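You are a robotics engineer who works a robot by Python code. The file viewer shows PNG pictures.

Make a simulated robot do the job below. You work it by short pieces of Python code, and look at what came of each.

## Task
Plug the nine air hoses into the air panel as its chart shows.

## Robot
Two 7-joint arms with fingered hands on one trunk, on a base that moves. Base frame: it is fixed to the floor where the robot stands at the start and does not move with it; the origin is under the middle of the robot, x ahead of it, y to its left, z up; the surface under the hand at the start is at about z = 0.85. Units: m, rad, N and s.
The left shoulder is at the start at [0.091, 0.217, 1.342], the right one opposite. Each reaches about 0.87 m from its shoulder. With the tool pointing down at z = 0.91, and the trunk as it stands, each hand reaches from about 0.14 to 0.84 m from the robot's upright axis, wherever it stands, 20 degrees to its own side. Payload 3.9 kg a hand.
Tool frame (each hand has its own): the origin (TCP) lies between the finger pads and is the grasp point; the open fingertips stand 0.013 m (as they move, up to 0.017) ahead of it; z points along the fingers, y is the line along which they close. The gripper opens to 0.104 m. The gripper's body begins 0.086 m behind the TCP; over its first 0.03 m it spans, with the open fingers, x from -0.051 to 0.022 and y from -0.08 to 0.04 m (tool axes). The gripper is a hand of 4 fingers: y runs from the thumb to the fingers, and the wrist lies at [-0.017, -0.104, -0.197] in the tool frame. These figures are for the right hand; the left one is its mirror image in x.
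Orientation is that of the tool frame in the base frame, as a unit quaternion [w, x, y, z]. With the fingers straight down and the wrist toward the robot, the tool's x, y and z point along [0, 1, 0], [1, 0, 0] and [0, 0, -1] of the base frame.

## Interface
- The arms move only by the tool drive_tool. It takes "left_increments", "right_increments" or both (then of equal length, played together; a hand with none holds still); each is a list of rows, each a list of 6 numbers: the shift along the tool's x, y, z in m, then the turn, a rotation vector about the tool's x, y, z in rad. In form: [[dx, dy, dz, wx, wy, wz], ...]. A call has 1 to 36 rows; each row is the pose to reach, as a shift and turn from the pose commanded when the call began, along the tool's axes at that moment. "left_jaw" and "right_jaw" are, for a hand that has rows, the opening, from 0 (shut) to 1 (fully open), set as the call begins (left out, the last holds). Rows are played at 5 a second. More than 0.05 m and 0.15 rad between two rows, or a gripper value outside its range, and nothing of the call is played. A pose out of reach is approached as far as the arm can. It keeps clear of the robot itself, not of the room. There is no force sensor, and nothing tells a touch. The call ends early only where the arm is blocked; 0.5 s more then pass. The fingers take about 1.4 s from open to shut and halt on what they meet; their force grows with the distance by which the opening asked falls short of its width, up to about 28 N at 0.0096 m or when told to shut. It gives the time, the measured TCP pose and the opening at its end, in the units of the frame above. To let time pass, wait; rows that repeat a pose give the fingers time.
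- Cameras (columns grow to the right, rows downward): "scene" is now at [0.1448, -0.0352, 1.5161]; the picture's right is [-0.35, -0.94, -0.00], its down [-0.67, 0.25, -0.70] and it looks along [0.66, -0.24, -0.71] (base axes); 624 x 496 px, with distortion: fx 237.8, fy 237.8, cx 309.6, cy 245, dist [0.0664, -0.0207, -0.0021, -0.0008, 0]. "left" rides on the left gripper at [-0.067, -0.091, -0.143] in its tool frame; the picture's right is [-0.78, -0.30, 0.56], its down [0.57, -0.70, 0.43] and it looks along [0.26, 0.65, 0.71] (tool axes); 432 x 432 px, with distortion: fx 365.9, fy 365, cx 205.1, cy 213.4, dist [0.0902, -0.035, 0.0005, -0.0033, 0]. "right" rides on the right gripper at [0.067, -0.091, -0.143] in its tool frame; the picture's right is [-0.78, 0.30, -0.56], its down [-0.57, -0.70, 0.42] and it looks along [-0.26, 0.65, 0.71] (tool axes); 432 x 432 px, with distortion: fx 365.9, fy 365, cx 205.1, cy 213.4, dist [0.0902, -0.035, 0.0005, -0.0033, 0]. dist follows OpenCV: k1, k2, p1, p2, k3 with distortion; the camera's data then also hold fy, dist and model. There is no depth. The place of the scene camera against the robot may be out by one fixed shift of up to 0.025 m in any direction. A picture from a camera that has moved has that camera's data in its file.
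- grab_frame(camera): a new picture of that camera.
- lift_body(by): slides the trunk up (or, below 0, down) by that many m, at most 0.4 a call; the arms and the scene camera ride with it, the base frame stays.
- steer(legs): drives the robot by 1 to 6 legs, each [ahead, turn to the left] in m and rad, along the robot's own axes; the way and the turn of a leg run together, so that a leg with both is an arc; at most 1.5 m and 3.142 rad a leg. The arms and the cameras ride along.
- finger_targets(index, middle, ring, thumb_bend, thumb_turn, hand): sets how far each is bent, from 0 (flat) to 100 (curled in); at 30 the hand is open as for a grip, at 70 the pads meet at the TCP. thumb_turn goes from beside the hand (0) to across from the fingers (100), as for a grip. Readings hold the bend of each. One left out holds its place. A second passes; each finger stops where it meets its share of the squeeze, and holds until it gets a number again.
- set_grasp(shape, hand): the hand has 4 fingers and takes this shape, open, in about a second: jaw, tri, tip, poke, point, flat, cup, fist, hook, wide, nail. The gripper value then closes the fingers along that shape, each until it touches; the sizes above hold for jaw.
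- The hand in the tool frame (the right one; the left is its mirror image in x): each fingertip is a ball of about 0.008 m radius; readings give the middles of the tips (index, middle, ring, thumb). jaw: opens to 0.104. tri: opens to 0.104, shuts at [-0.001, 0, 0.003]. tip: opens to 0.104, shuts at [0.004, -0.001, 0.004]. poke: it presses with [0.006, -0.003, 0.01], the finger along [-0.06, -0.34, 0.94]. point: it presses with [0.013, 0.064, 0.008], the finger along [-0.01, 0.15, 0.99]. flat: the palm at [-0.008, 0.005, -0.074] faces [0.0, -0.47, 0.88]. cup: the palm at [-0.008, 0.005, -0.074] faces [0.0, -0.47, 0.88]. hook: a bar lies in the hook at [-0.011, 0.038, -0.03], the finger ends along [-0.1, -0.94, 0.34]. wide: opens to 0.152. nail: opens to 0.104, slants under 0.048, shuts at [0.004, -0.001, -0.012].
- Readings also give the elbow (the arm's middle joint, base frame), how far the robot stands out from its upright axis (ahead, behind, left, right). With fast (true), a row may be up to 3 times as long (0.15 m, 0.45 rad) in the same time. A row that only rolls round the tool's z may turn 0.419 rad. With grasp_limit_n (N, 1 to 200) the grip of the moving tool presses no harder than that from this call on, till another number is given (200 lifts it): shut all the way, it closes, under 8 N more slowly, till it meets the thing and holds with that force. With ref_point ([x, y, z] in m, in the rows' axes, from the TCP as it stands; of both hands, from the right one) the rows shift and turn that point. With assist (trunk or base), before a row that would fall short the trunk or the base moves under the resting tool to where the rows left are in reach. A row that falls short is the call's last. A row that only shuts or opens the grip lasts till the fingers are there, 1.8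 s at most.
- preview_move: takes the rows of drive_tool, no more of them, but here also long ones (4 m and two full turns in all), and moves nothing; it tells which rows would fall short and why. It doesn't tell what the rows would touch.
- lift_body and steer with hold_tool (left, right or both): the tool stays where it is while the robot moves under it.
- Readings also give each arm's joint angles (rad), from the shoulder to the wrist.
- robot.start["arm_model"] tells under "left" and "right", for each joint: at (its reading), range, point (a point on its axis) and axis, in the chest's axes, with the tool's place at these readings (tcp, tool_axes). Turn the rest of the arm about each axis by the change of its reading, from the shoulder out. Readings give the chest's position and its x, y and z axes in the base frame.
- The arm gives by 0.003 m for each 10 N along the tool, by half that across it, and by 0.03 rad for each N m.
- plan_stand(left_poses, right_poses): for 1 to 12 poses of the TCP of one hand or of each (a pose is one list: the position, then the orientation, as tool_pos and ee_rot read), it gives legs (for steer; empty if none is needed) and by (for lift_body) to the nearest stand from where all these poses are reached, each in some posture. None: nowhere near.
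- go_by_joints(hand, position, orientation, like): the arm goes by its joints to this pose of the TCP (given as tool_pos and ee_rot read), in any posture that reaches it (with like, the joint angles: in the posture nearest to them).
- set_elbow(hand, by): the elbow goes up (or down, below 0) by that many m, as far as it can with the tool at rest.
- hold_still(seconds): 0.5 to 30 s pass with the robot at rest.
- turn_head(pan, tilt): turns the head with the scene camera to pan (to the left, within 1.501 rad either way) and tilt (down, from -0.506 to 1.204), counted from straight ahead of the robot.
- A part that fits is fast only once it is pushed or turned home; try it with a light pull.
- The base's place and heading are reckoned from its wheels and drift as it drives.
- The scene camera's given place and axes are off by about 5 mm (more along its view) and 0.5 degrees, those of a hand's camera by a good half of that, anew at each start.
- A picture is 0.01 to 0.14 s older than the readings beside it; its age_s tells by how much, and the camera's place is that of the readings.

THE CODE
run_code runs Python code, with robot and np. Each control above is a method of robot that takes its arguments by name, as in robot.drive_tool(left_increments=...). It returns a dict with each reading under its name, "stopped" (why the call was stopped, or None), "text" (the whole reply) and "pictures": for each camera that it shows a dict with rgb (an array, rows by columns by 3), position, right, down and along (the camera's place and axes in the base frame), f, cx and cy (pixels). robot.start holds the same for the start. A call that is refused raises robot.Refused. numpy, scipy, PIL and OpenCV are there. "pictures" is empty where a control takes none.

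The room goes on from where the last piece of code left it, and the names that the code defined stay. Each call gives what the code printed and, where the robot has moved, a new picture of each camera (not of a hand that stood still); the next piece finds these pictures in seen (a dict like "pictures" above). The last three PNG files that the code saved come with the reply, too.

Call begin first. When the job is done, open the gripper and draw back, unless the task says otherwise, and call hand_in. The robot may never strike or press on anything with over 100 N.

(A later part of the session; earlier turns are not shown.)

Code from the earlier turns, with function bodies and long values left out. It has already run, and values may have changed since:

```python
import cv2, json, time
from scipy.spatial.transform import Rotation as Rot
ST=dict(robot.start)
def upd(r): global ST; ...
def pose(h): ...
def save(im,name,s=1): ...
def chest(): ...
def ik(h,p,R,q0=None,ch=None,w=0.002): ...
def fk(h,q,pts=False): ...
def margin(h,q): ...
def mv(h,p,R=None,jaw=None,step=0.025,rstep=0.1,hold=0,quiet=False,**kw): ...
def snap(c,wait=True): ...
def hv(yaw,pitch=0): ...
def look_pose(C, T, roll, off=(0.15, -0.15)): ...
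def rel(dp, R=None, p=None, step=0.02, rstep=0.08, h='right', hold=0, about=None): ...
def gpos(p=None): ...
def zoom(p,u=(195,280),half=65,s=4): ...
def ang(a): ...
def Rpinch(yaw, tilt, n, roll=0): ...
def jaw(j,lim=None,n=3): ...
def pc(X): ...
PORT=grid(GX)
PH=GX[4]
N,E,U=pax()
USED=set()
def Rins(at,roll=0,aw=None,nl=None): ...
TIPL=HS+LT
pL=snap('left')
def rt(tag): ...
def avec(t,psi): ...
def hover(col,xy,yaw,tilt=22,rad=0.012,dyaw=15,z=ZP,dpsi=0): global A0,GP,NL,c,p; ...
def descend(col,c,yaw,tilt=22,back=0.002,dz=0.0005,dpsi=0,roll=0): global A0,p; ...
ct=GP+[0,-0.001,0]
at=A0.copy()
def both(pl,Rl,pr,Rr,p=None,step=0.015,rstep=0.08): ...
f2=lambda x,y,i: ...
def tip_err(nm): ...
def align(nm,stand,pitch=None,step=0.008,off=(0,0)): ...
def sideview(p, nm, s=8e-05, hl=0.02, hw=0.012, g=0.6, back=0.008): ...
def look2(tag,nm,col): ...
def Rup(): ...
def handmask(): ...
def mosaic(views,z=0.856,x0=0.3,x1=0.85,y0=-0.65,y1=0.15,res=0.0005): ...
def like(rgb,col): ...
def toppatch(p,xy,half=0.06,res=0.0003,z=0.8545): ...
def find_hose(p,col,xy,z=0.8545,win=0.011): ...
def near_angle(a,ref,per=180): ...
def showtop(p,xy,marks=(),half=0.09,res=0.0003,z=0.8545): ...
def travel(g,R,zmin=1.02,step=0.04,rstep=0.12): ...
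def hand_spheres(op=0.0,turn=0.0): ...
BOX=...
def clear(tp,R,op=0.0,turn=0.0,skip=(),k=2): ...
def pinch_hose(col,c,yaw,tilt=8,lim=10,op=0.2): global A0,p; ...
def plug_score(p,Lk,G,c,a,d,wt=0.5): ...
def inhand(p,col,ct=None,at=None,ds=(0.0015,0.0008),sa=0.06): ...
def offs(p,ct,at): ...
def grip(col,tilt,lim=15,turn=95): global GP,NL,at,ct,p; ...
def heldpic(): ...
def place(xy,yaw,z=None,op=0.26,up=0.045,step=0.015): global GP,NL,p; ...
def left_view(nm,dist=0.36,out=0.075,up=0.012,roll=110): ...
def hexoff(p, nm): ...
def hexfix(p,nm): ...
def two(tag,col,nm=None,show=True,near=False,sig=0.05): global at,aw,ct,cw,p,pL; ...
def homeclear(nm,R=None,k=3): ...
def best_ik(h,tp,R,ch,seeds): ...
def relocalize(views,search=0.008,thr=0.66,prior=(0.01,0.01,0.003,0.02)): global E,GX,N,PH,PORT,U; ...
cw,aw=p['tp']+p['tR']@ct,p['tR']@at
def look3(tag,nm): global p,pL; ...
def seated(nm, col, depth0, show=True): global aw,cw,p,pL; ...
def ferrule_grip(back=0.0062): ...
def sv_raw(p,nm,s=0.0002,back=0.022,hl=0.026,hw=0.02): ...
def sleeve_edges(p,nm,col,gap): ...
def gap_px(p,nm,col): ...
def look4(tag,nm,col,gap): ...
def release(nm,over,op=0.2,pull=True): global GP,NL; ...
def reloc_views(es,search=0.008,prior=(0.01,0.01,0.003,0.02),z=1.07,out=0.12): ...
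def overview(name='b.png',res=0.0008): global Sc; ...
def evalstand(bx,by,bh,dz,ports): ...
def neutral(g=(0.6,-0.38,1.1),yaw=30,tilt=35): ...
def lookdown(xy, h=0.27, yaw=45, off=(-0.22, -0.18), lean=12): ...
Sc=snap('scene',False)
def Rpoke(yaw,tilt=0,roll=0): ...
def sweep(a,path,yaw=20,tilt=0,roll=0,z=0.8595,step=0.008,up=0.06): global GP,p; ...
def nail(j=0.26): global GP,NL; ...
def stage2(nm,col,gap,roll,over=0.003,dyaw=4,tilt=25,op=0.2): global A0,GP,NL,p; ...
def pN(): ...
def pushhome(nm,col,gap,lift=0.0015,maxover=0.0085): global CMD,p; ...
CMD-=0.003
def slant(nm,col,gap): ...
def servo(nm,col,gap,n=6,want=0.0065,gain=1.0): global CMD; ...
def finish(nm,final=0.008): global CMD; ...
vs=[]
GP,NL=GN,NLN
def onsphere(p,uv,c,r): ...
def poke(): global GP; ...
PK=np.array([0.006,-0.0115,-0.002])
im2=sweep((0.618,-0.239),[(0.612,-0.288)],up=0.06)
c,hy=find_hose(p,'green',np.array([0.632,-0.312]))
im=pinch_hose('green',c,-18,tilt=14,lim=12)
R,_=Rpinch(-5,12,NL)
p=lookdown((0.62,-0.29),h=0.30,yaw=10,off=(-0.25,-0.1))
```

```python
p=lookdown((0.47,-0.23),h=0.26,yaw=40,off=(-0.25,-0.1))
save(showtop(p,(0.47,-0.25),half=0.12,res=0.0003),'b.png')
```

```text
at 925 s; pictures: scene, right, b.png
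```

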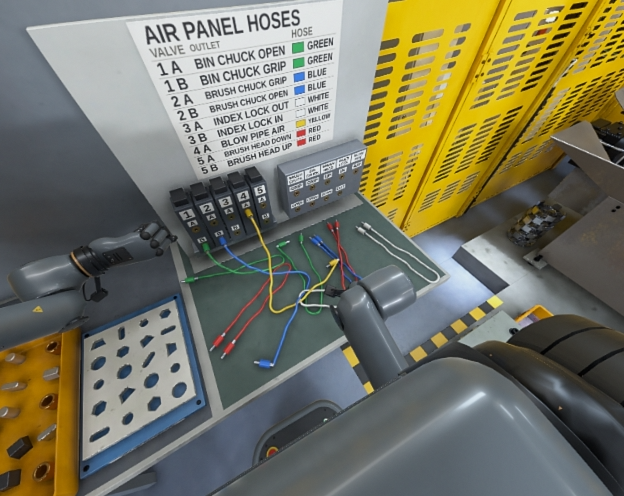

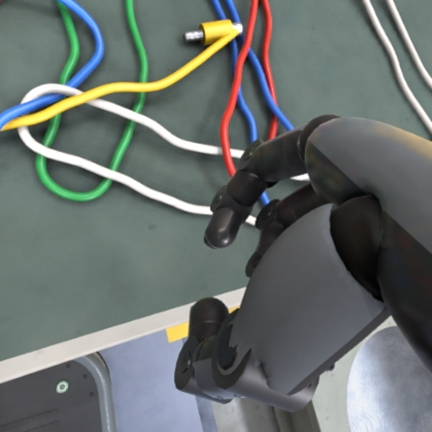

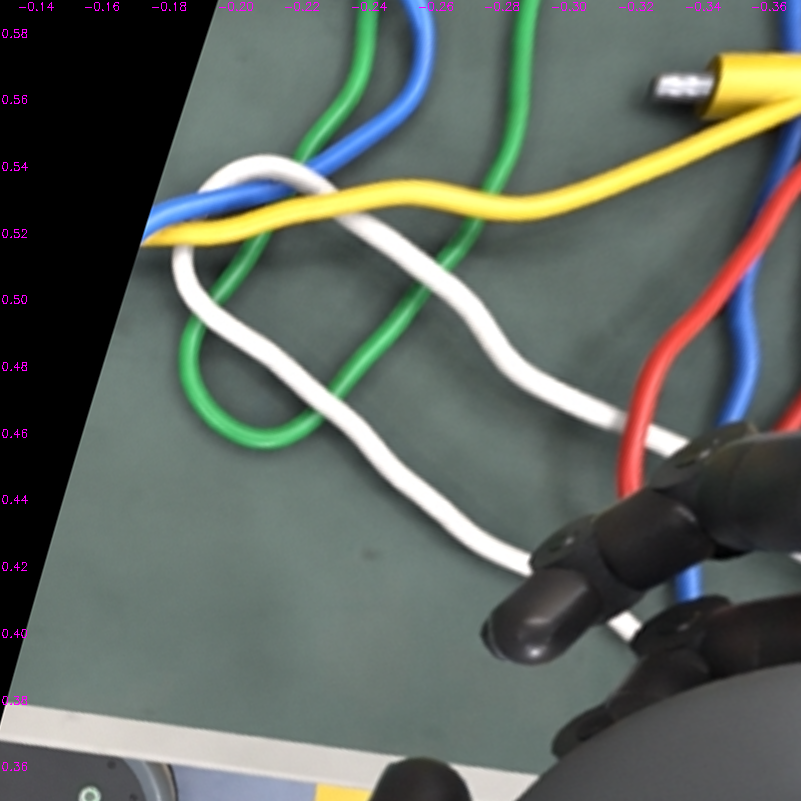

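```python
poke()
im=sweep((0.4705,-0.2005),[(0.418,-0.182)],yaw=30,up=0.08,z=0.859)
save(im,'a.png')
rel([0.03,0,0.04]);nail()
p=lookdown((0.64,-0.28),h=0.30,yaw=10,off=(-0.25,-0.1))
save(showtop(p,(0.62,-0.28),half=0.16,res=0.0004),'b.png')
```

```text
down [ 0.4706 -0.2014  0.8631] [0.0069 0.     0.0028]
end [ 0.4232 -0.1842  0.8631] [0.0067 0.0018 0.0021]
at 944 s; pictures: scene, right, a.png, b.png
```

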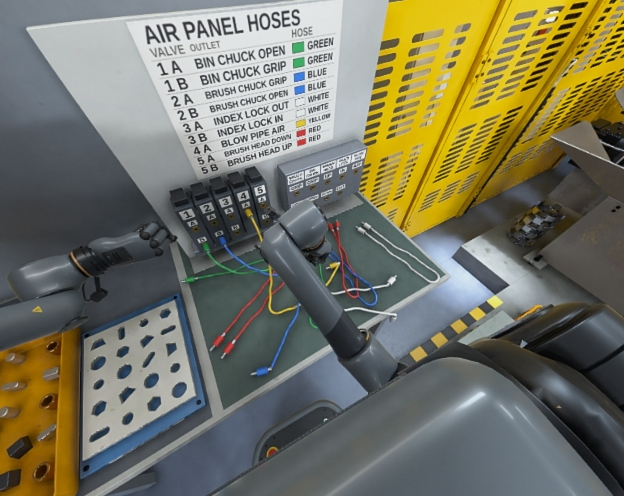

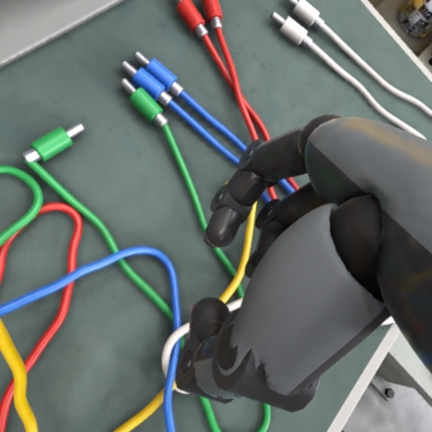

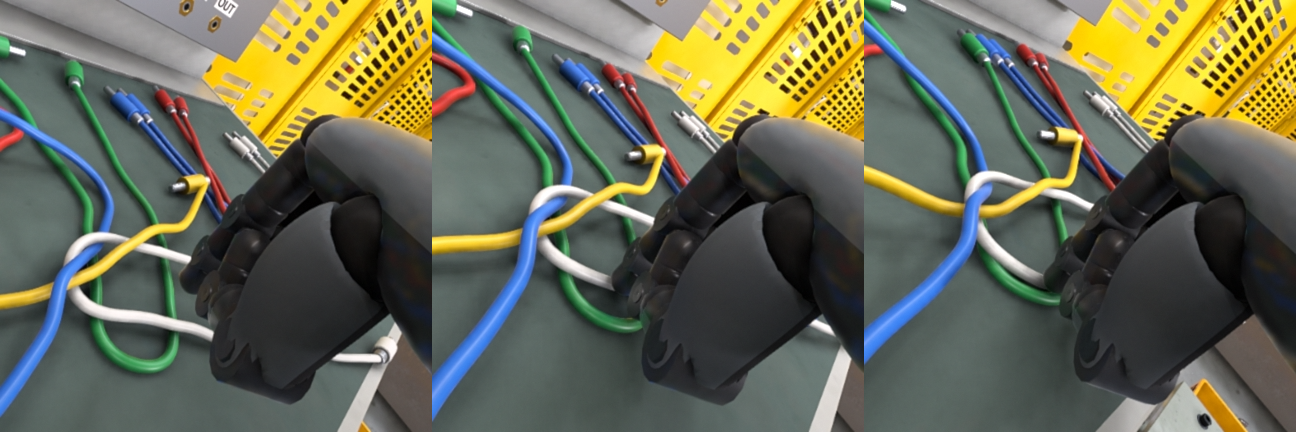

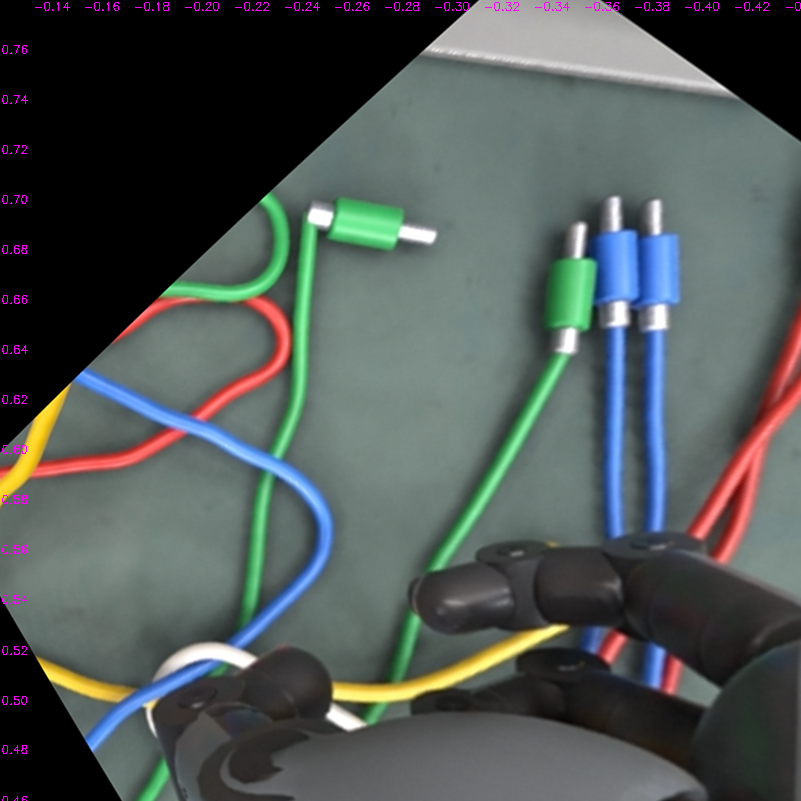

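```python
def sweep(a,path,yaw=20,tilt=0,roll=0,z=0.8593,step=0.008,up=0.06):
    global p,GP
    GP=np.array(ST['right_fingertips'][0]);R=Rpoke(yaw,tilt,roll)
    travel([a[0],a[1],0.90],R,zmin=min(gpos()[2],0.98))
    p=snap('right');im0=p['rgb'];GP=p['tips'][0].copy()
    rel(np.array([a[0],a[1],z])-gpos(p),None,p,step=0.012)
    p=snap('right');print('down',gpos(p),GP,p['tips'][0]);im1=p['rgb'];o=np.array(a,float)
    for b in path:
        rel(np.r_[np.array(b)-o,0],step=step);o=np.array(b,float)
    p=snap('right');print('end',gpos(p),p['tips'][0]);im2=p['rgb']
    rel([0,0,up],step=0.02)
    return np.hstack([im0,im1,im2])
overview()
save(Sc['rgb'][200:420,160:480],'a.png',3.5)
```

```text
at 948 s; pictures: scene, right, b.png, a.png
```

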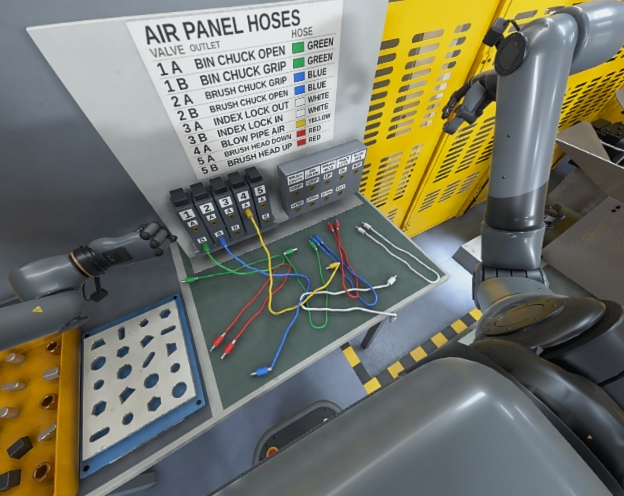

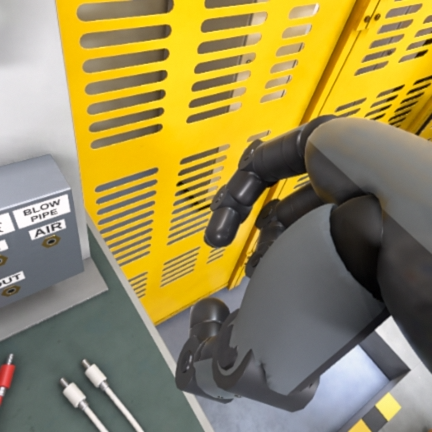

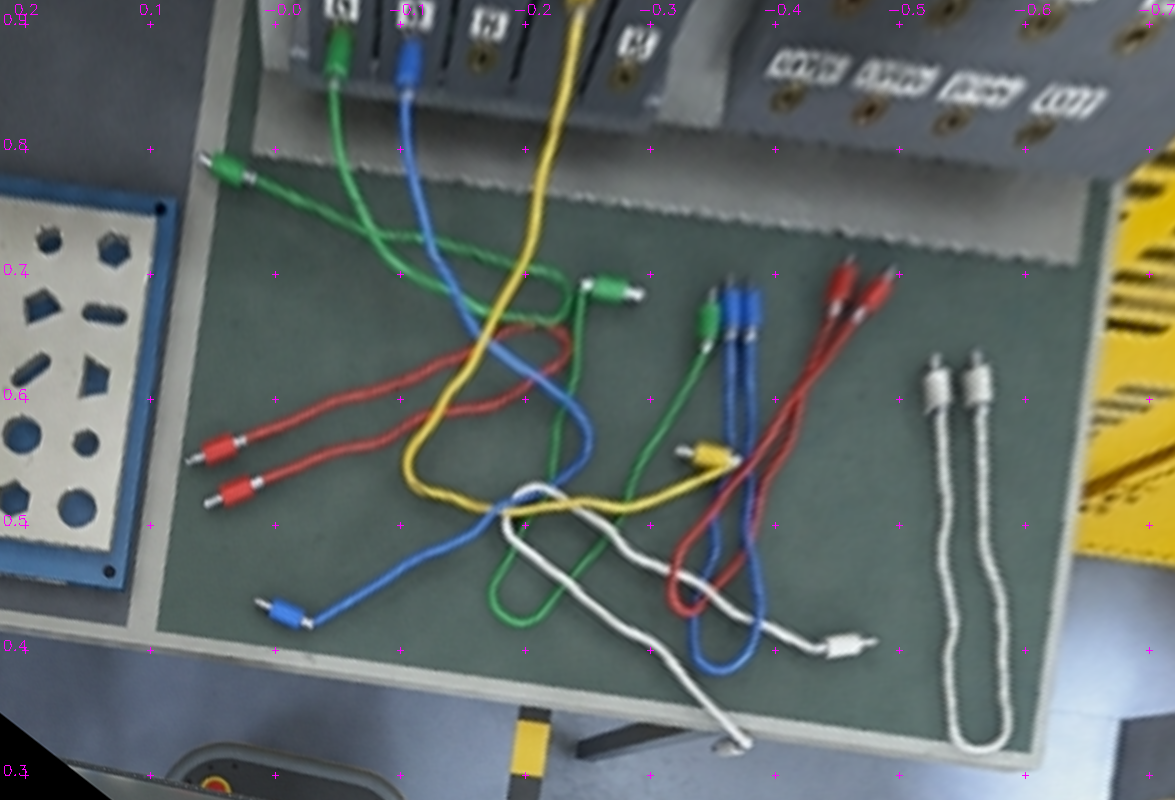

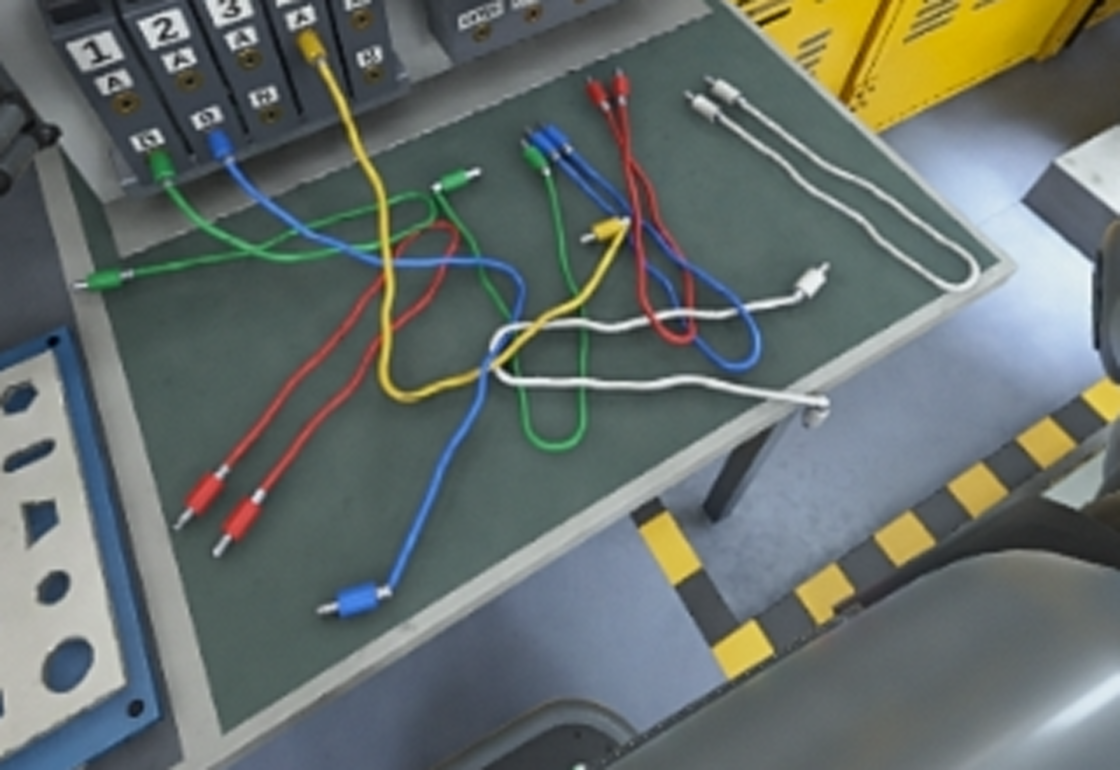

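```python
neutral((0.58,-0.34,1.03),20,20)
poke()
im=sweep((0.629,-0.350),[(0.632,-0.312)],yaw=10,up=0.07)
save(im,'a.png')
rel([-0.02,0,0.03]);nail()
p=lookdown((0.66,-0.31),h=0.26,yaw=0,off=(-0.25,-0.15))
save(showtop(p,(0.65,-0.31),half=0.1,res=0.0003),'b.png')
```

```text
ik [-0.05  0.2  -0.21  2.15 -0.33 -1.55  1.31] 0.0
[-0.052, 0.258, -0.239, 2.159, -0.305, -1.562, 1.367] [0.1566, -0.2604, 1.0379]
down [ 0.6273 -0.35    0.86  ] [ 0.0056 -0.0089 -0.0011] [ 0.0056 -0.0089 -0.0011]
end [ 0.6326 -0.3129  0.8595] [ 0.0056 -0.0089 -0.0011]
at 967 s; pictures: scene, right, a.png, b.png
```

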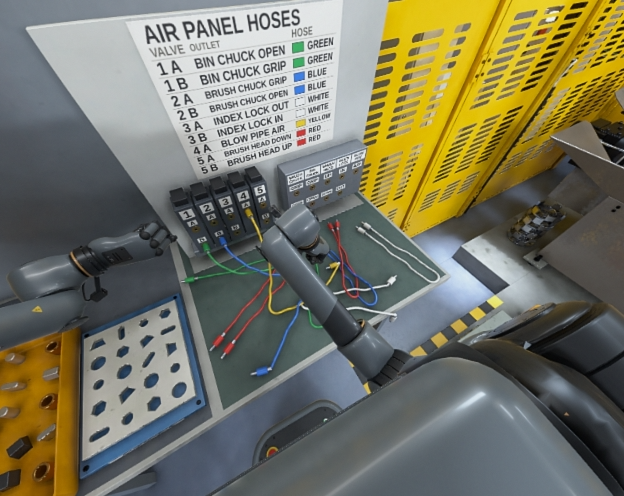

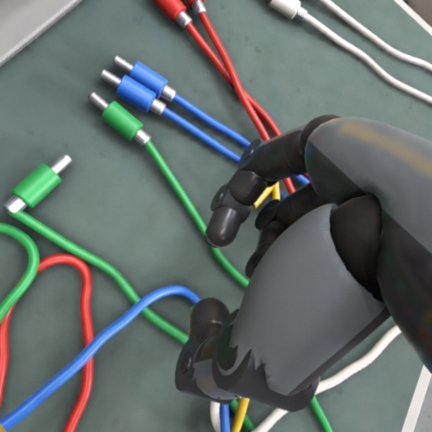

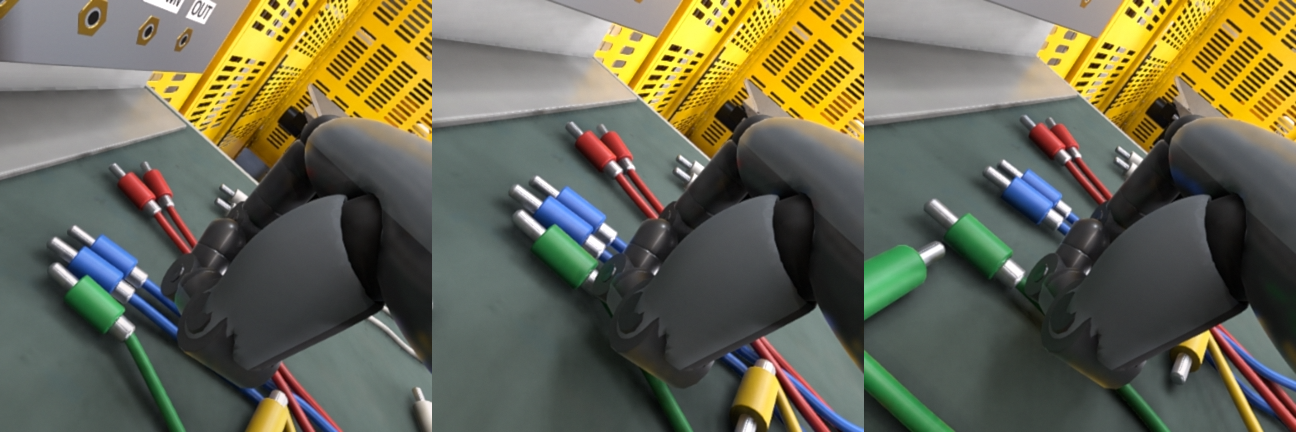

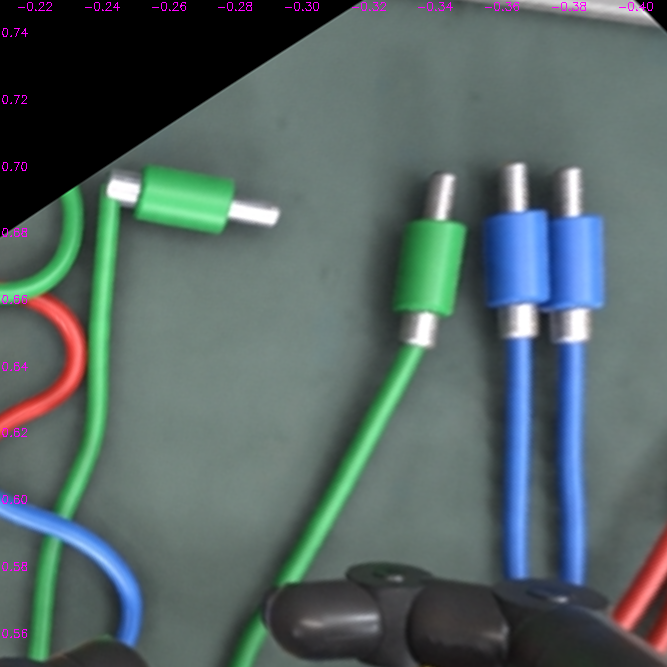

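```python
poke()
im=sweep((0.575,-0.312),[(0.592,-0.272)],yaw=10,up=0.07)
save(im,'a.png')
rel([0.0,0,0.03]);nail()
p=lookdown((0.66,-0.31),h=0.26,yaw=0,off=(-0.25,-0.15))
save(showtop(p,(0.65,-0.30),half=0.1,res=0.0003),'b.png')
```

```text
down [ 0.5743 -0.3111  0.8592] [ 0.0064 -0.0117 -0.0022] [ 0.0059 -0.0124 -0.003 ]
end [ 0.5912 -0.2701  0.8593] [ 0.006  -0.0049  0.0004]
at 984 s; pictures: scene, a.png, b.png
```

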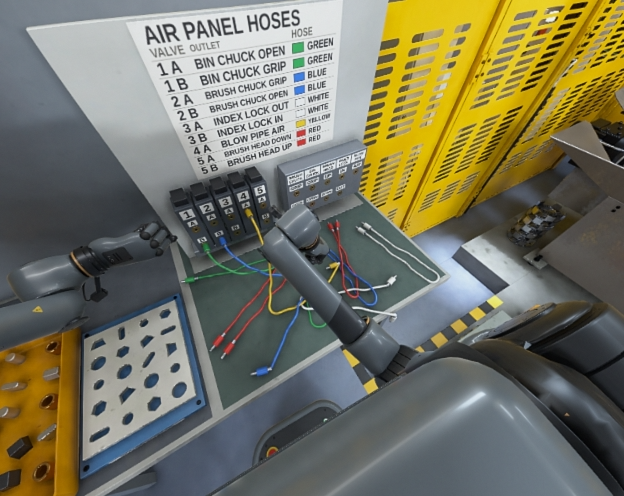

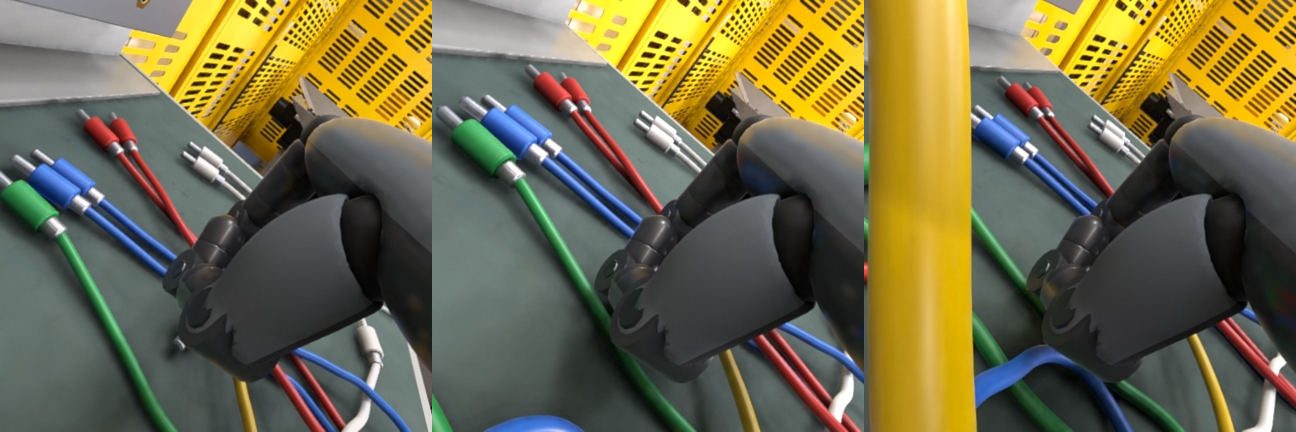

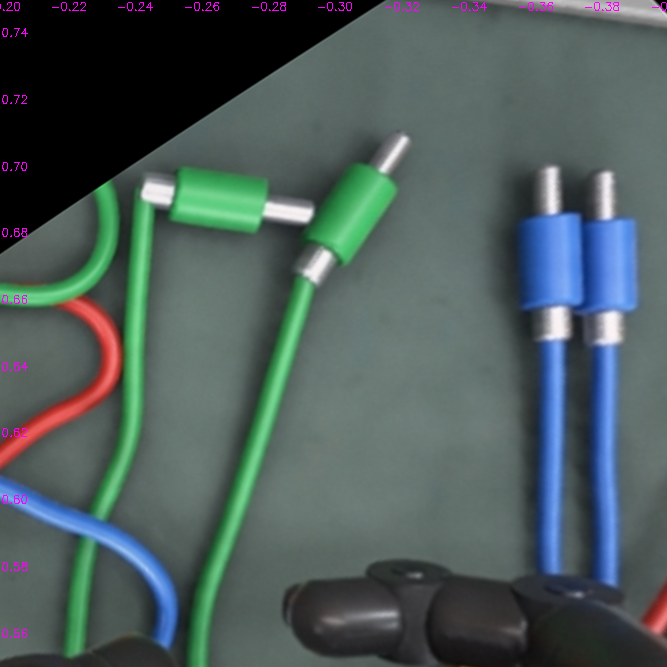

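```python
poke()
H=np.array([0.692,-0.243]);path=[H+0.036*hv(a)[:2] for a in(-105,-80,-55,-30,-8)]
R=Rpoke(25,15,15);print(R@[0,0,1])
cl=[clear(np.r_[b,0.859]-R@PK,R) for b in path];print(cl)
if min(c_[0][0] for c_ in cl)>12:
    im=sweep((0.670,-0.272),path,yaw=25,tilt=15,roll=15,up=0.012)
    rel([-0.06,-0.03,0.05]);rel([0,0,0.05])
    save(im,'a.png');nail()
    p=lookdown((0.67,-0.29),h=0.26,yaw=0,off=(-0.25,-0.15))
    save(showtop(p,(0.67,-0.28),half=0.1,res=0.0003),'b.png')
```

```text
[ 0.3138  0.039  -0.9487]
[[(63.3, 'ixPIP', 'outlets'), (68.2, 'cam', '4A')], [(48.7, 'ixPIP', 'outlets'), (52.7, 'cam', '4A')], [(36.5, 'ixPIP', 'outlets'), (39.4, 'cam', '4A')], [(29.1, 'ixPIP', 'outlets'), (33.6, 'cam', '4A')], [(25.1, 'ixPIP', 'rail'), (28.9, 'ixDIP', 'rail')]]
down [ 0.6695 -0.2718  0.8589] [ 0.0056 -0.0082  0.    ] [ 0.0056 -0.0064 -0.0006]
end [ 0.7266 -0.2463  0.8599] [ 0.0062 -0.0095 -0.0008]
at 1005 s; pictures: scene, right, a.png, b.png
```

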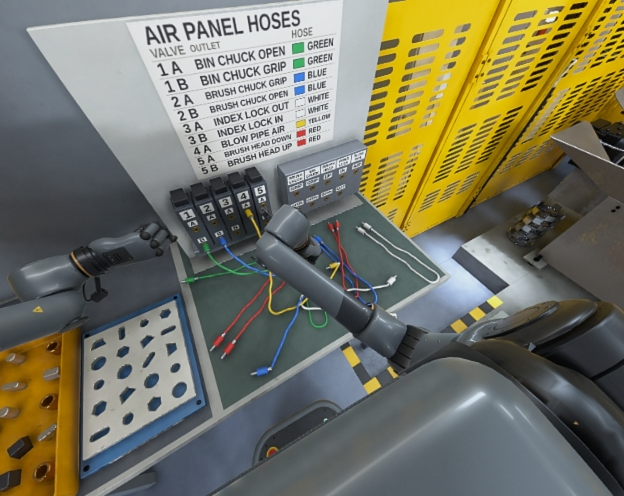

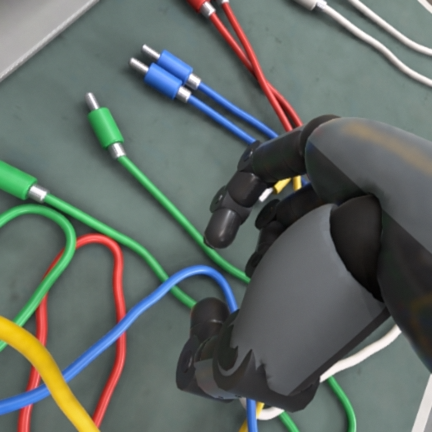

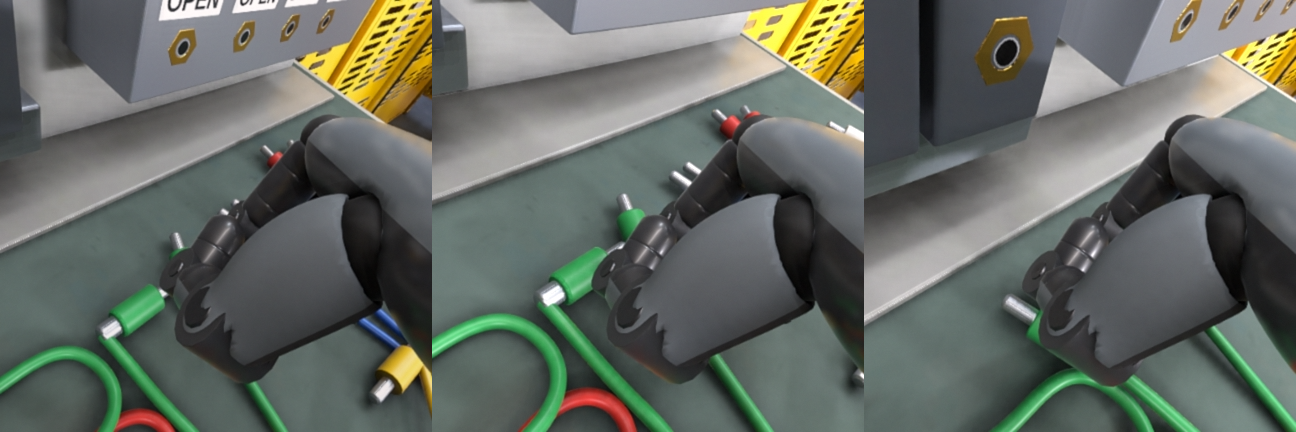

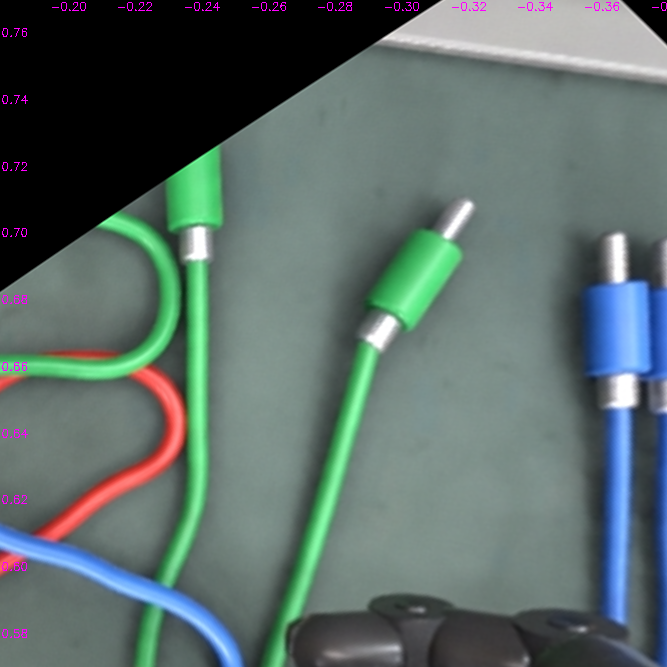

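```python
def pick(col,c,yaw,tilt=20,dpsi=0,dz=-0.0005,back=0.003,lim=20,turn=96,roll=0):
    R,_=Rpinch(yaw+dpsi,tilt,NL,roll);print('clear',clear(c-R@GP,R,0.003),np.round(margin('right',ik('right',c-R@GP,R,q0=np.array(ST['right_joint angles']))[0]),2))
    if clear(c-R@GP,R,0.003)[0][0]<6: print('too near');return
    c=descend(col,c,yaw,tilt,back=back,dz=dz,dpsi=dpsi,roll=roll)
    im1=zoom(p,(195,275),75,2)
    grip(col,tilt,lim=lim,turn=turn)
    save(np.hstack([im1,zoom(p,(195,275),75,2),cv2.resize(heldpic(),(300,300))]),'a.png');print(p['tips'][[0,3]].ravel())
c,yaw,sc_=hover('green',(0.686,-0.304),-36,20,dpsi=16)
if sc_>0.6: pick('green',c,yaw,20,dpsi=14)
```

```text
hover [ 0.6848 -0.3017  0.859 ] -35.3 0.96 [0.435, 0.124, -0.518, 1.272, -0.272, -1.876, 2.574]
clear [(10.8, 'cam', 'valves'), (25.5, 'cam', '4A')] 0.33
down 0.84 [-0.0017 -0.0005  0.0008] [0.529, 0.089, -0.51, 0.993, -0.23, -1.716, 2.651]
held 0.82 [ 10.4  -1.3 -10.5] [11.6  7.2] ahead 1.9 up -1.4 gap 26.1 0.0113
[ 0.0079  0.0104 -0.0119  0.01   -0.0156 -0.0127]
at 1016 s; pictures: scene, right, a.png
```

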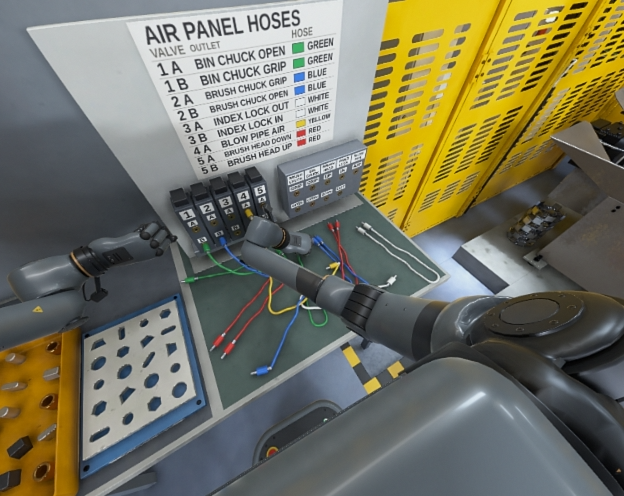

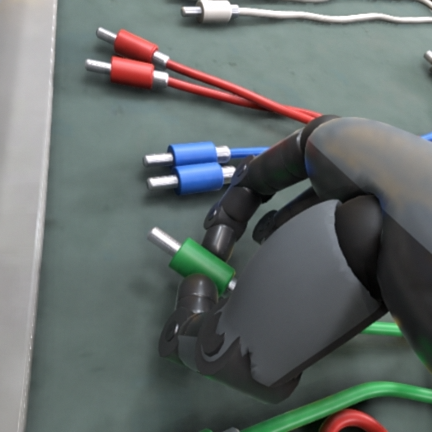

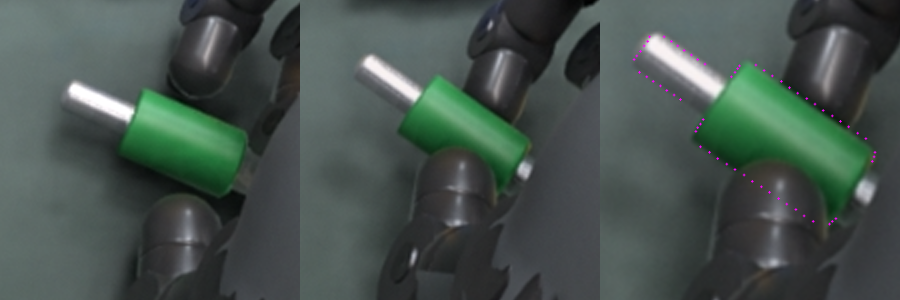

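```python
rel([-0.02,-0.01,0.035],step=0.012)
print(ST['left_joint angles'],ST['left_elbow'],pose('left')[0])
```

```text
[1.304, 1.143, -1.951, 1.634, 0.857, 0.862, -0.801] [0.5098, 0.3977, 1.3299] [0.7824 0.0119 1.0825]
at 1017 s; pictures: scene, right
```

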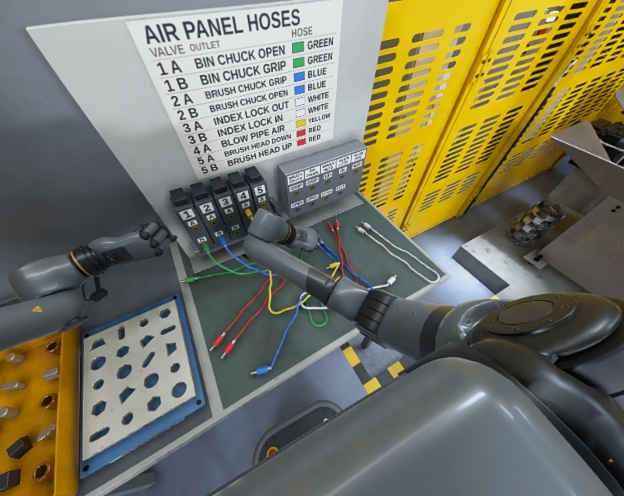

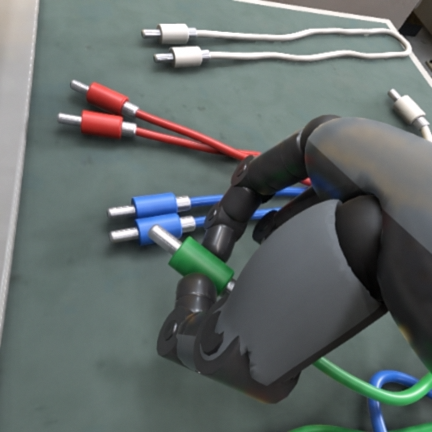

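```python
LS=[([-0.005,0,-0.04],.032),([0.028,0.005,-0.05],.03),([0,-0.025,-0.06],.03),([0.013,-0.005,-0.09],.043),([0.017,-0.058,-0.138],.04),([0.017,-0.09,-0.18],.047),([0.017,-0.117,-0.214],.052),([-0.072,-0.103,-0.156],.02),([-0.03,-0.085,-0.15],.02)]
def boxd(X):
    d=X-PORT['1B'];q=np.stack([d@N,d@E,X[:,2]],1)
    return np.min([np.linalg.norm(q-np.clip(q,lo,hi),axis=1) for lo,hi in BOX.values()],0)
def obst():
    rig=[];soft=[]
    for u in USED:
        rig+=[PORT[u]-N*s for s in(0.008,0.02,0.032)]
        soft+=[PORT[u]-N*s-U*(s-0.037)*0.8 for s in np.arange(0.05,0.2,0.015) if PORT[u][2]-(s-0.037)*0.8>0.86]
    return np.array(rig),np.array(soft)
def arm_sph(h,tp,R,q):
    c_,C=chest();ps=[C@x+c_ for x in fk(h,q,True)[2]]
    S_=LS if h=='left' else list(hand_spheres(0,0.008).values())
    X=[tp+R@np.array(a) for a,b in S_];r=[b for a,b in S_]
    w=tp+R@np.array([0.017 if h=='left' else -0.017,-0.104,-0.197])
    for t in np.linspace(0.15,1,7): X.append(w+(ps[3]-w)*t);r.append(0.045+0.015*t)
    return np.array(X),np.array(r)
def plan_left(nm,tpR,RR,top=4,dists=(0.3,0.34,0.38,0.43,0.48),azs=(8,13,18),els=(3,10,17,24),rolls=(100,125,150,175,200)):
    qR,_=ik('right',tpR,RR);XR,rR=arm_sph('right',tpR,RR,qR)
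    XR2,rR2=arm_sph('right',tpR-N*0.06,RR,qR);XR=np.r_[XR,XR2];rR=np.r_[rR,rR2]
    rig,soft=obst();out=[];T=PORT[nm]-N*0.01
    for d in dists:
      for az in azs:
        for el in els:
          C_=T+d*(np.cos(np.radians(el))*(-E*np.cos(np.radians(az))-N*np.sin(np.radians(az)))+U*np.sin(np.radians(el)))
          v=(T-C_)/d;t=np.clip((rig-C_)@v,0,d-0.02);los=np.linalg.norm(rig-C_-t[:,None]*v,axis=1).min()-0.008
          if los<0.006: continue
          for roll in rolls:
            pl,Rl=look_pose(C_,PORT[nm]-N*0.02,roll,(0.27,-0.1))
            X=pl+np.array([a for a,b in LS])@Rl.T;r=np.array([b for a,b in LS])
            c1=min((boxd(X)-r).min(),(np.linalg.norm(X[:,None]-rig,axis=2)-r[:,None]-0.008).min(),(X[:,2]-r-0.89).min()+0.015)
            c2=(np.linalg.norm(X[:,None]-soft,axis=2)-r[:,None]-0.003).min()
            c3=(np.linalg.norm(X[:,None]-XR,axis=2)-r[:,None]-rR).min()
            if c1<0.015 or c2<0.004 or c3<0.025: continue
            out.append((d+0.003*el+0.002*abs(az-12)-0.5*min(c2,0.03),d,az,el,roll,c1,c2,c3,pl,Rl))
    out.sort(key=lambda t:t[0]);res_=[]
    for o in out[:60]:
        q,e=ik('left',o[8],o[9]);m=margin('left',q)
        if e>0.002 or m<0.12: continue
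        X,r=arm_sph('left',o[8],o[9],q);c3=(np.linalg.norm(X[:,None]-XR,axis=2)-r[:,None]-rR).min();c1=min((boxd(X)-r).min(),(X[:,2]-r-0.89).min()+0.015)
        if c3<0.025 or c1<0.015: continue
        res_.append((o[8],o[9],q));print(o[1:5],np.round(o[5:8],3),round(m,2),q.round(2))
        if len(res_)>=top: break
    return res_
nm='c2b';col='green';R=Rins(at,15,hv(np.degrees(PH),2));tpH=PORT[nm]-N*0.02-R@ct
print(clear(tpH,R,0,0.008,k=3),ik('right',tpH,R))
L_=plan_left(nm,tpH,R,top=8)
```

```text
[(10.3, 'cam', 'outlets'), (11.4, 'ixDIP', 'outlets'), (12.0, 'ixPIP', 'outlets')] (array([ 0.5067,  0.307 , -0.1895,  1.2759, -0.0372, -1.4971,  1.7016]), np.float64(6.137967168638695e-06))
(0.3, 13, 3, 150) [0.02  0.015 0.061] 0.64 [ 0.81  0.24 -1.24  1.05  0.1   0.44 -1.25]
(0.3, 13, 3, 175) [0.02  0.011 0.07 ] 0.57 [ 0.69  0.17 -1.14  1.   -0.12  0.47 -1.64]
(0.3, 18, 3, 150) [0.046 0.031 0.056] 0.62 [ 0.71  0.22 -1.17  1.16  0.12  0.28 -1.37]
(0.3, 18, 3, 175) [0.047 0.026 0.062] 0.53 [ 0.59  0.13 -1.07  1.08 -0.17  0.34 -1.7 ]
(0.3, 18, 3, 125) [0.021 0.018 0.054] 0.68 [ 0.86  0.27 -1.27  1.14  0.4   0.31 -1.04]
(0.3, 13, 10, 125) [0.023 0.03  0.041] 0.66 [ 0.97  0.26 -1.29  0.97 -0.07  0.4  -0.49]
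(0.3, 13, 10, 150) [0.039 0.038 0.04 ] 0.67 [ 0.88  0.27 -1.25  1.09 -0.15  0.33 -0.94]
(0.3, 18, 3, 200) [0.031 0.007 0.067] 0.42 [ 0.51  0.02 -0.97  0.92 -0.36  0.46 -2.11]
at 1017 s; pictures: none, as the robot has not moved
```

```python
def lpath(p0,R0,p1,R1,n=12):
    rig,soft=obst();rv=Rot.from_matrix(R0.T@R1).as_rotvec();r=np.array([b for a,b in LS]);o=[]
    XR,rR=arm_sph('right',*pose('right'),np.array(ST['right_joint angles']))
    for t in np.linspace(0,1,n)[1:]:
        X=p0+(p1-p0)*t+np.array([a for a,b in LS])@(R0@Rot.from_rotvec(rv*t).as_matrix()).T
        o.append([min((boxd(X)-r).min(),(np.linalg.norm(X[:,None]-rig,axis=2)-r[:,None]-0.008).min(),(X[:,2]-r-0.88).min()),(np.linalg.norm(X[:,None]-soft,axis=2)-r[:,None]-0.003).min(),(np.linalg.norm(X[:,None]-XR,axis=2)-r[:,None]-rR).min()])
    return np.min(o,0)
def move_left(pl,Rl):
    p0,R0=pose('left');c_=lpath(p0,R0,pl,Rl)
    if c_[0]>0.012 and c_[1]>0 and c_[2]>0.02: print('left direct',c_.round(3));return mv('left',pl,Rl,step=0.04,rstep=0.14)
    Rm=R0@Rot.from_rotvec(Rot.from_matrix(R0.T@Rl).as_rotvec()/2).as_matrix()
    for o in(-N*0.06+U*0.03,-N*0.1+U*0.06,-N*0.1-E*0.06+U*0.06,-N*0.15-E*0.1+U*0.1):
        pm=(p0+pl)/2+o;c_=np.minimum(lpath(p0,R0,pm,Rm),lpath(pm,Rm,pl,Rl))
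        if c_[0]>0.012 and c_[1]>0 and c_[2]>0.02:
            print('left via',o.round(2),c_.round(3));mv('left',pm,Rm,step=0.04,rstep=0.14);return mv('left',pl,Rl,step=0.04,rstep=0.14)
    print('left: no path',c_)
pl,Rl,_=L_[6];ims=[]
rel(PORT[nm]-N*(TIPL+0.05)-(pose('right')[0]+pose('right')[1]@ct),R,about=ct,step=0.015)
move_left(pl,Rl)
two('standoff',col,nm,sig=0);print(homeclear(nm),ST['right_joint angles'])
save(np.hstack(ims),'a.png')
```

```text
left via [-0.06  0.01  0.03] [0.034 0.032 0.053]
standoff 1023.3 3 3 tip [-50.5   5.4   5. ] dir [-10.6   6.2] sc 1.41 [ 5.2 16.4] ahead 1.2 up -1.0 gap 25.2
[(4.6, 'ixDIP', 'outlets'), (5.4, 'ixPIP', 'outlets'), (6.3, 'index', 'outlets')] [0.316, 0.494, -0.325, 1.599, 0.106, -1.578, 1.843]
at 1024 s; pictures: scene, right, left, a.png
```

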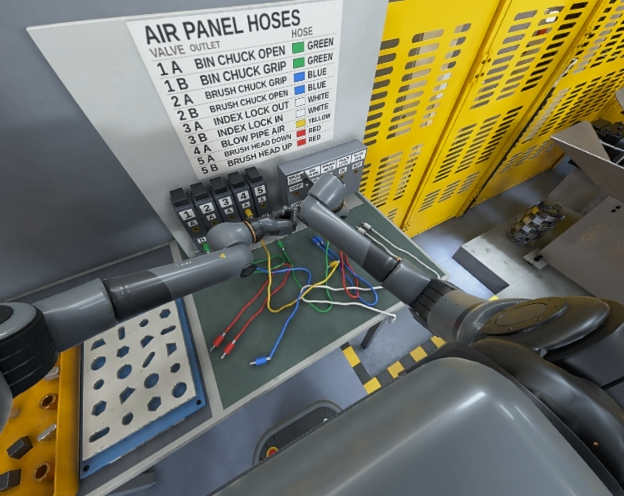

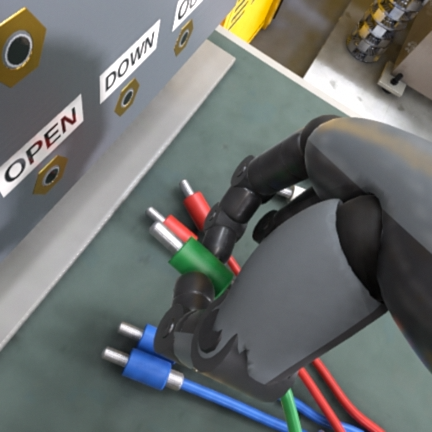

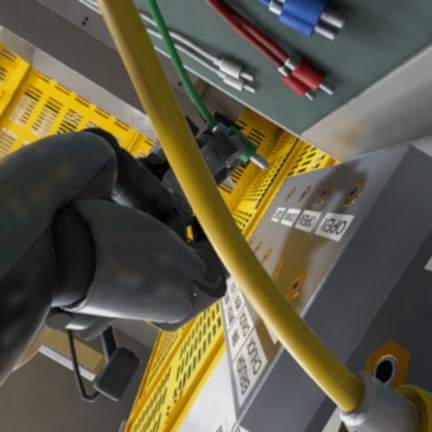

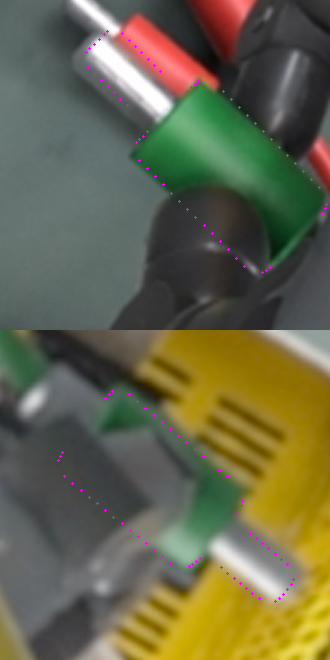

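```python
def svs(): vs.append(np.hstack([sideview(p,nm,0.00014,hl=0.03,hw=0.016,g=0.8,back=0.02),sideview(pL,nm,0.00014,hl=0.03,hw=0.016,back=0.02)]))
def approach(nm,col,pitch=2):
    align(nm,0.013,pitch,0.012)
    two('near',col,nm,near=True,show=False)
    d=ang(aw)-[np.degrees(PH),pitch]
    align(nm,0.004,pitch if abs(d[0])>2.5 else None,0.005)
    sc_=two('mouth',col,nm,near=True,show=False);svs()
    e=tip_err(nm)
    if np.hypot(e[1],e[2])>0.0013:
        align(nm,0.003,None,0.003);sc_=two('mouth2',col,nm,near=True,show=False);svs()
    print('clear in',clear(p['tp']+N*(-tip_err(nm)[0]+0.008),p['tR'],0,0.008,k=3))
    return sc_
def enter(nm,col,depth=0.008):
    global CMD
    e=tip_err(nm);n0=pN()-e[0];a=aw.copy()
    rel(-e[1]*E-e[2]*U+N*(-e[0]+0.0028),None,p,step=0.003);look3('in3',nm)
    lev=(a@E)*E*0.03+a[2]*U*0.03
    rel(N*0.003+lev,None,p,step=0.002);look3('in6',nm);CMD=n0+0.0058
    rel(N*(depth-0.0058+0.0025),None,p,step=0.003);CMD=n0+depth+0.0025;look3('in',nm)
    print('depth by pinch %.1f over %.1f'%((pN()-n0)*1e3,(CMD-pN())*1e3),'gap',gap_px(p,nm,col))
ims=[];vs=[]
sc_=approach(nm,col)
e=tip_err(nm)
if sc_>0.9 and np.hypot(e[1],e[2])<0.0014: enter(nm,col)
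save(np.vstack(vs[-4:]),'a.png',1.1)
```

```text
near 1026.0 0.0 0.2 tip [-13.3   0.2   2.1] dir [0.2 3.7] sc 1.24 [ 3.4 15.8] ahead 0.8 up -0.6 gap 25.2
mouth 1030.5 0.5 0.2 tip [-5.1 -0.2  1.6] dir [-1.4  7.4] sc 1.15 [-0.7 16.3] ahead -0.0 up -0.1 gap 25.2
mouth2 1034.6 -0.1 0.5 tip [-3.9  0.9  1.5] dir [-2.7 10. ] sc 1.17 [-3.7 16.8] ahead -0.4 up 0.1 gap 25.2
clear in [(-1.1, 'ixPIP', 'outlets'), (2.7, 'ixMCP', 'outlets'), (3.7, 'cam', 'outlets')]
at 1035 s; pictures: scene, right, a.png
```

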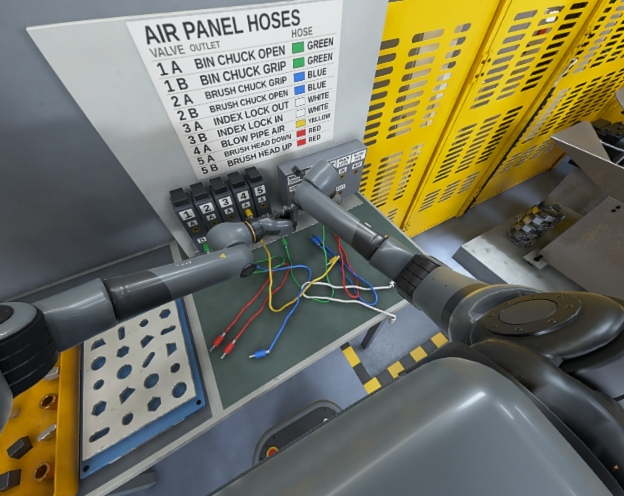

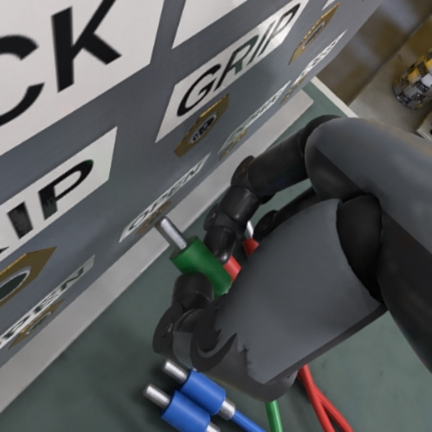

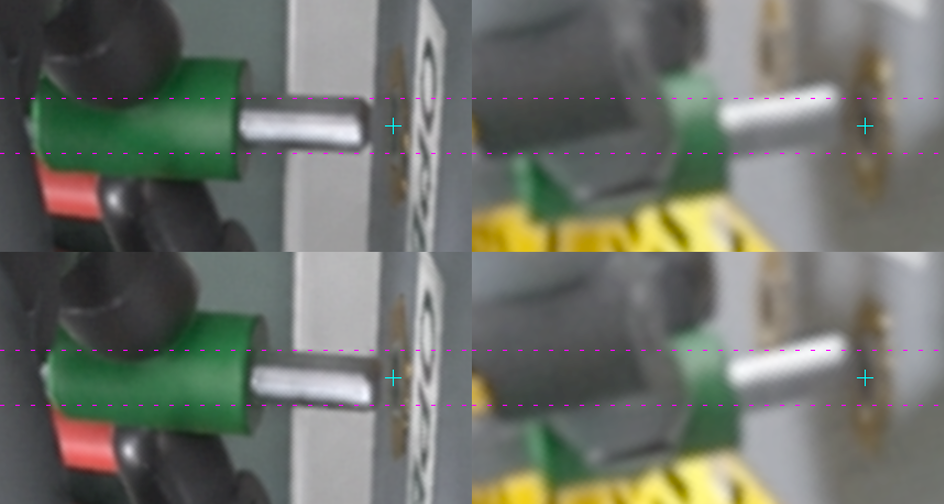

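```python
def enter(nm,col,lead=(0,0),depth=0.008,lean=0):
    global CMD
    e=tip_err(nm)+np.r_[0,lead];n0=pN()-e[0];a=aw.copy()
    rel(-e[1]*E-e[2]*U+N*max(-e[0]-0.002,0),None,p,step=0.004)
    rel(N*(-e[0]-max(-e[0]-0.002,0)+0.003),None,p,step=0.003);look3('in3',nm)
    lev=(a@E)*E*0.03+(a[2]*0.03+lead[1])*U
    R=Rot.from_rotvec(E*np.radians(lean)).as_matrix()@p['tR']
    rel(N*0.003+lev,R,p,step=0.002,rstep=0.04,about=GP);look3('in6',nm)
    rel(N*(depth-0.006+0.002),None,p,step=0.003);CMD=n0+depth+0.002;look3('in',nm)
    print('depth by pinch %.1f over %.1f'%((pN()-n0)*1e3,(CMD-pN())*1e3),'gap',gap_px(p,nm,col),clear(p['tp'],p['tR'],0,0.008))
print(ang(Rot.from_rotvec(E*0.1).as_matrix()@N))
vs=[]
two('mouth3',col,nm,near=True,show=False);svs()
e=tip_err(nm)
if e[0]<-0.0015 and ang(aw)[1]<20: enter(nm,col,lead=(0.0003,0.0011),lean=8)
save(np.vstack(vs[-4:]),'a.png',1.1)
```

```text
[-7.9  5.7]
mouth3 1037.7 -0.1 0.6 tip [-4.4  0.9  2.6] dir [-3.  12.1] sc 1.18 [-5.9 16.5] ahead -0.6 up 0.1 gap 25.2
in3 pinch [-28.   -1.7  -6.8] [ 0.0075  0.0093 -0.011   0.0123 -0.0153 -0.0133] cam [-0.0127  0.3135  1.0953]
in6 pinch [-27.5   0.   -4.2] [ 0.0075  0.0093 -0.011   0.0123 -0.0153 -0.0133] cam [-0.032   0.3145  1.0984]
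in pinch [-25.9   0.3  -4.1] [ 0.0075  0.0093 -0.011   0.0109 -0.0172 -0.0128] cam [-0.0306  0.3146  1.0984]
depth by pinch 3.4 over 6.6 gap 12.8 [(5.4, 'ixPIP', 'outlets'), (7.9, 'ixDIP', 'outlets')]
at 1044 s; pictures: scene, right, a.png
```

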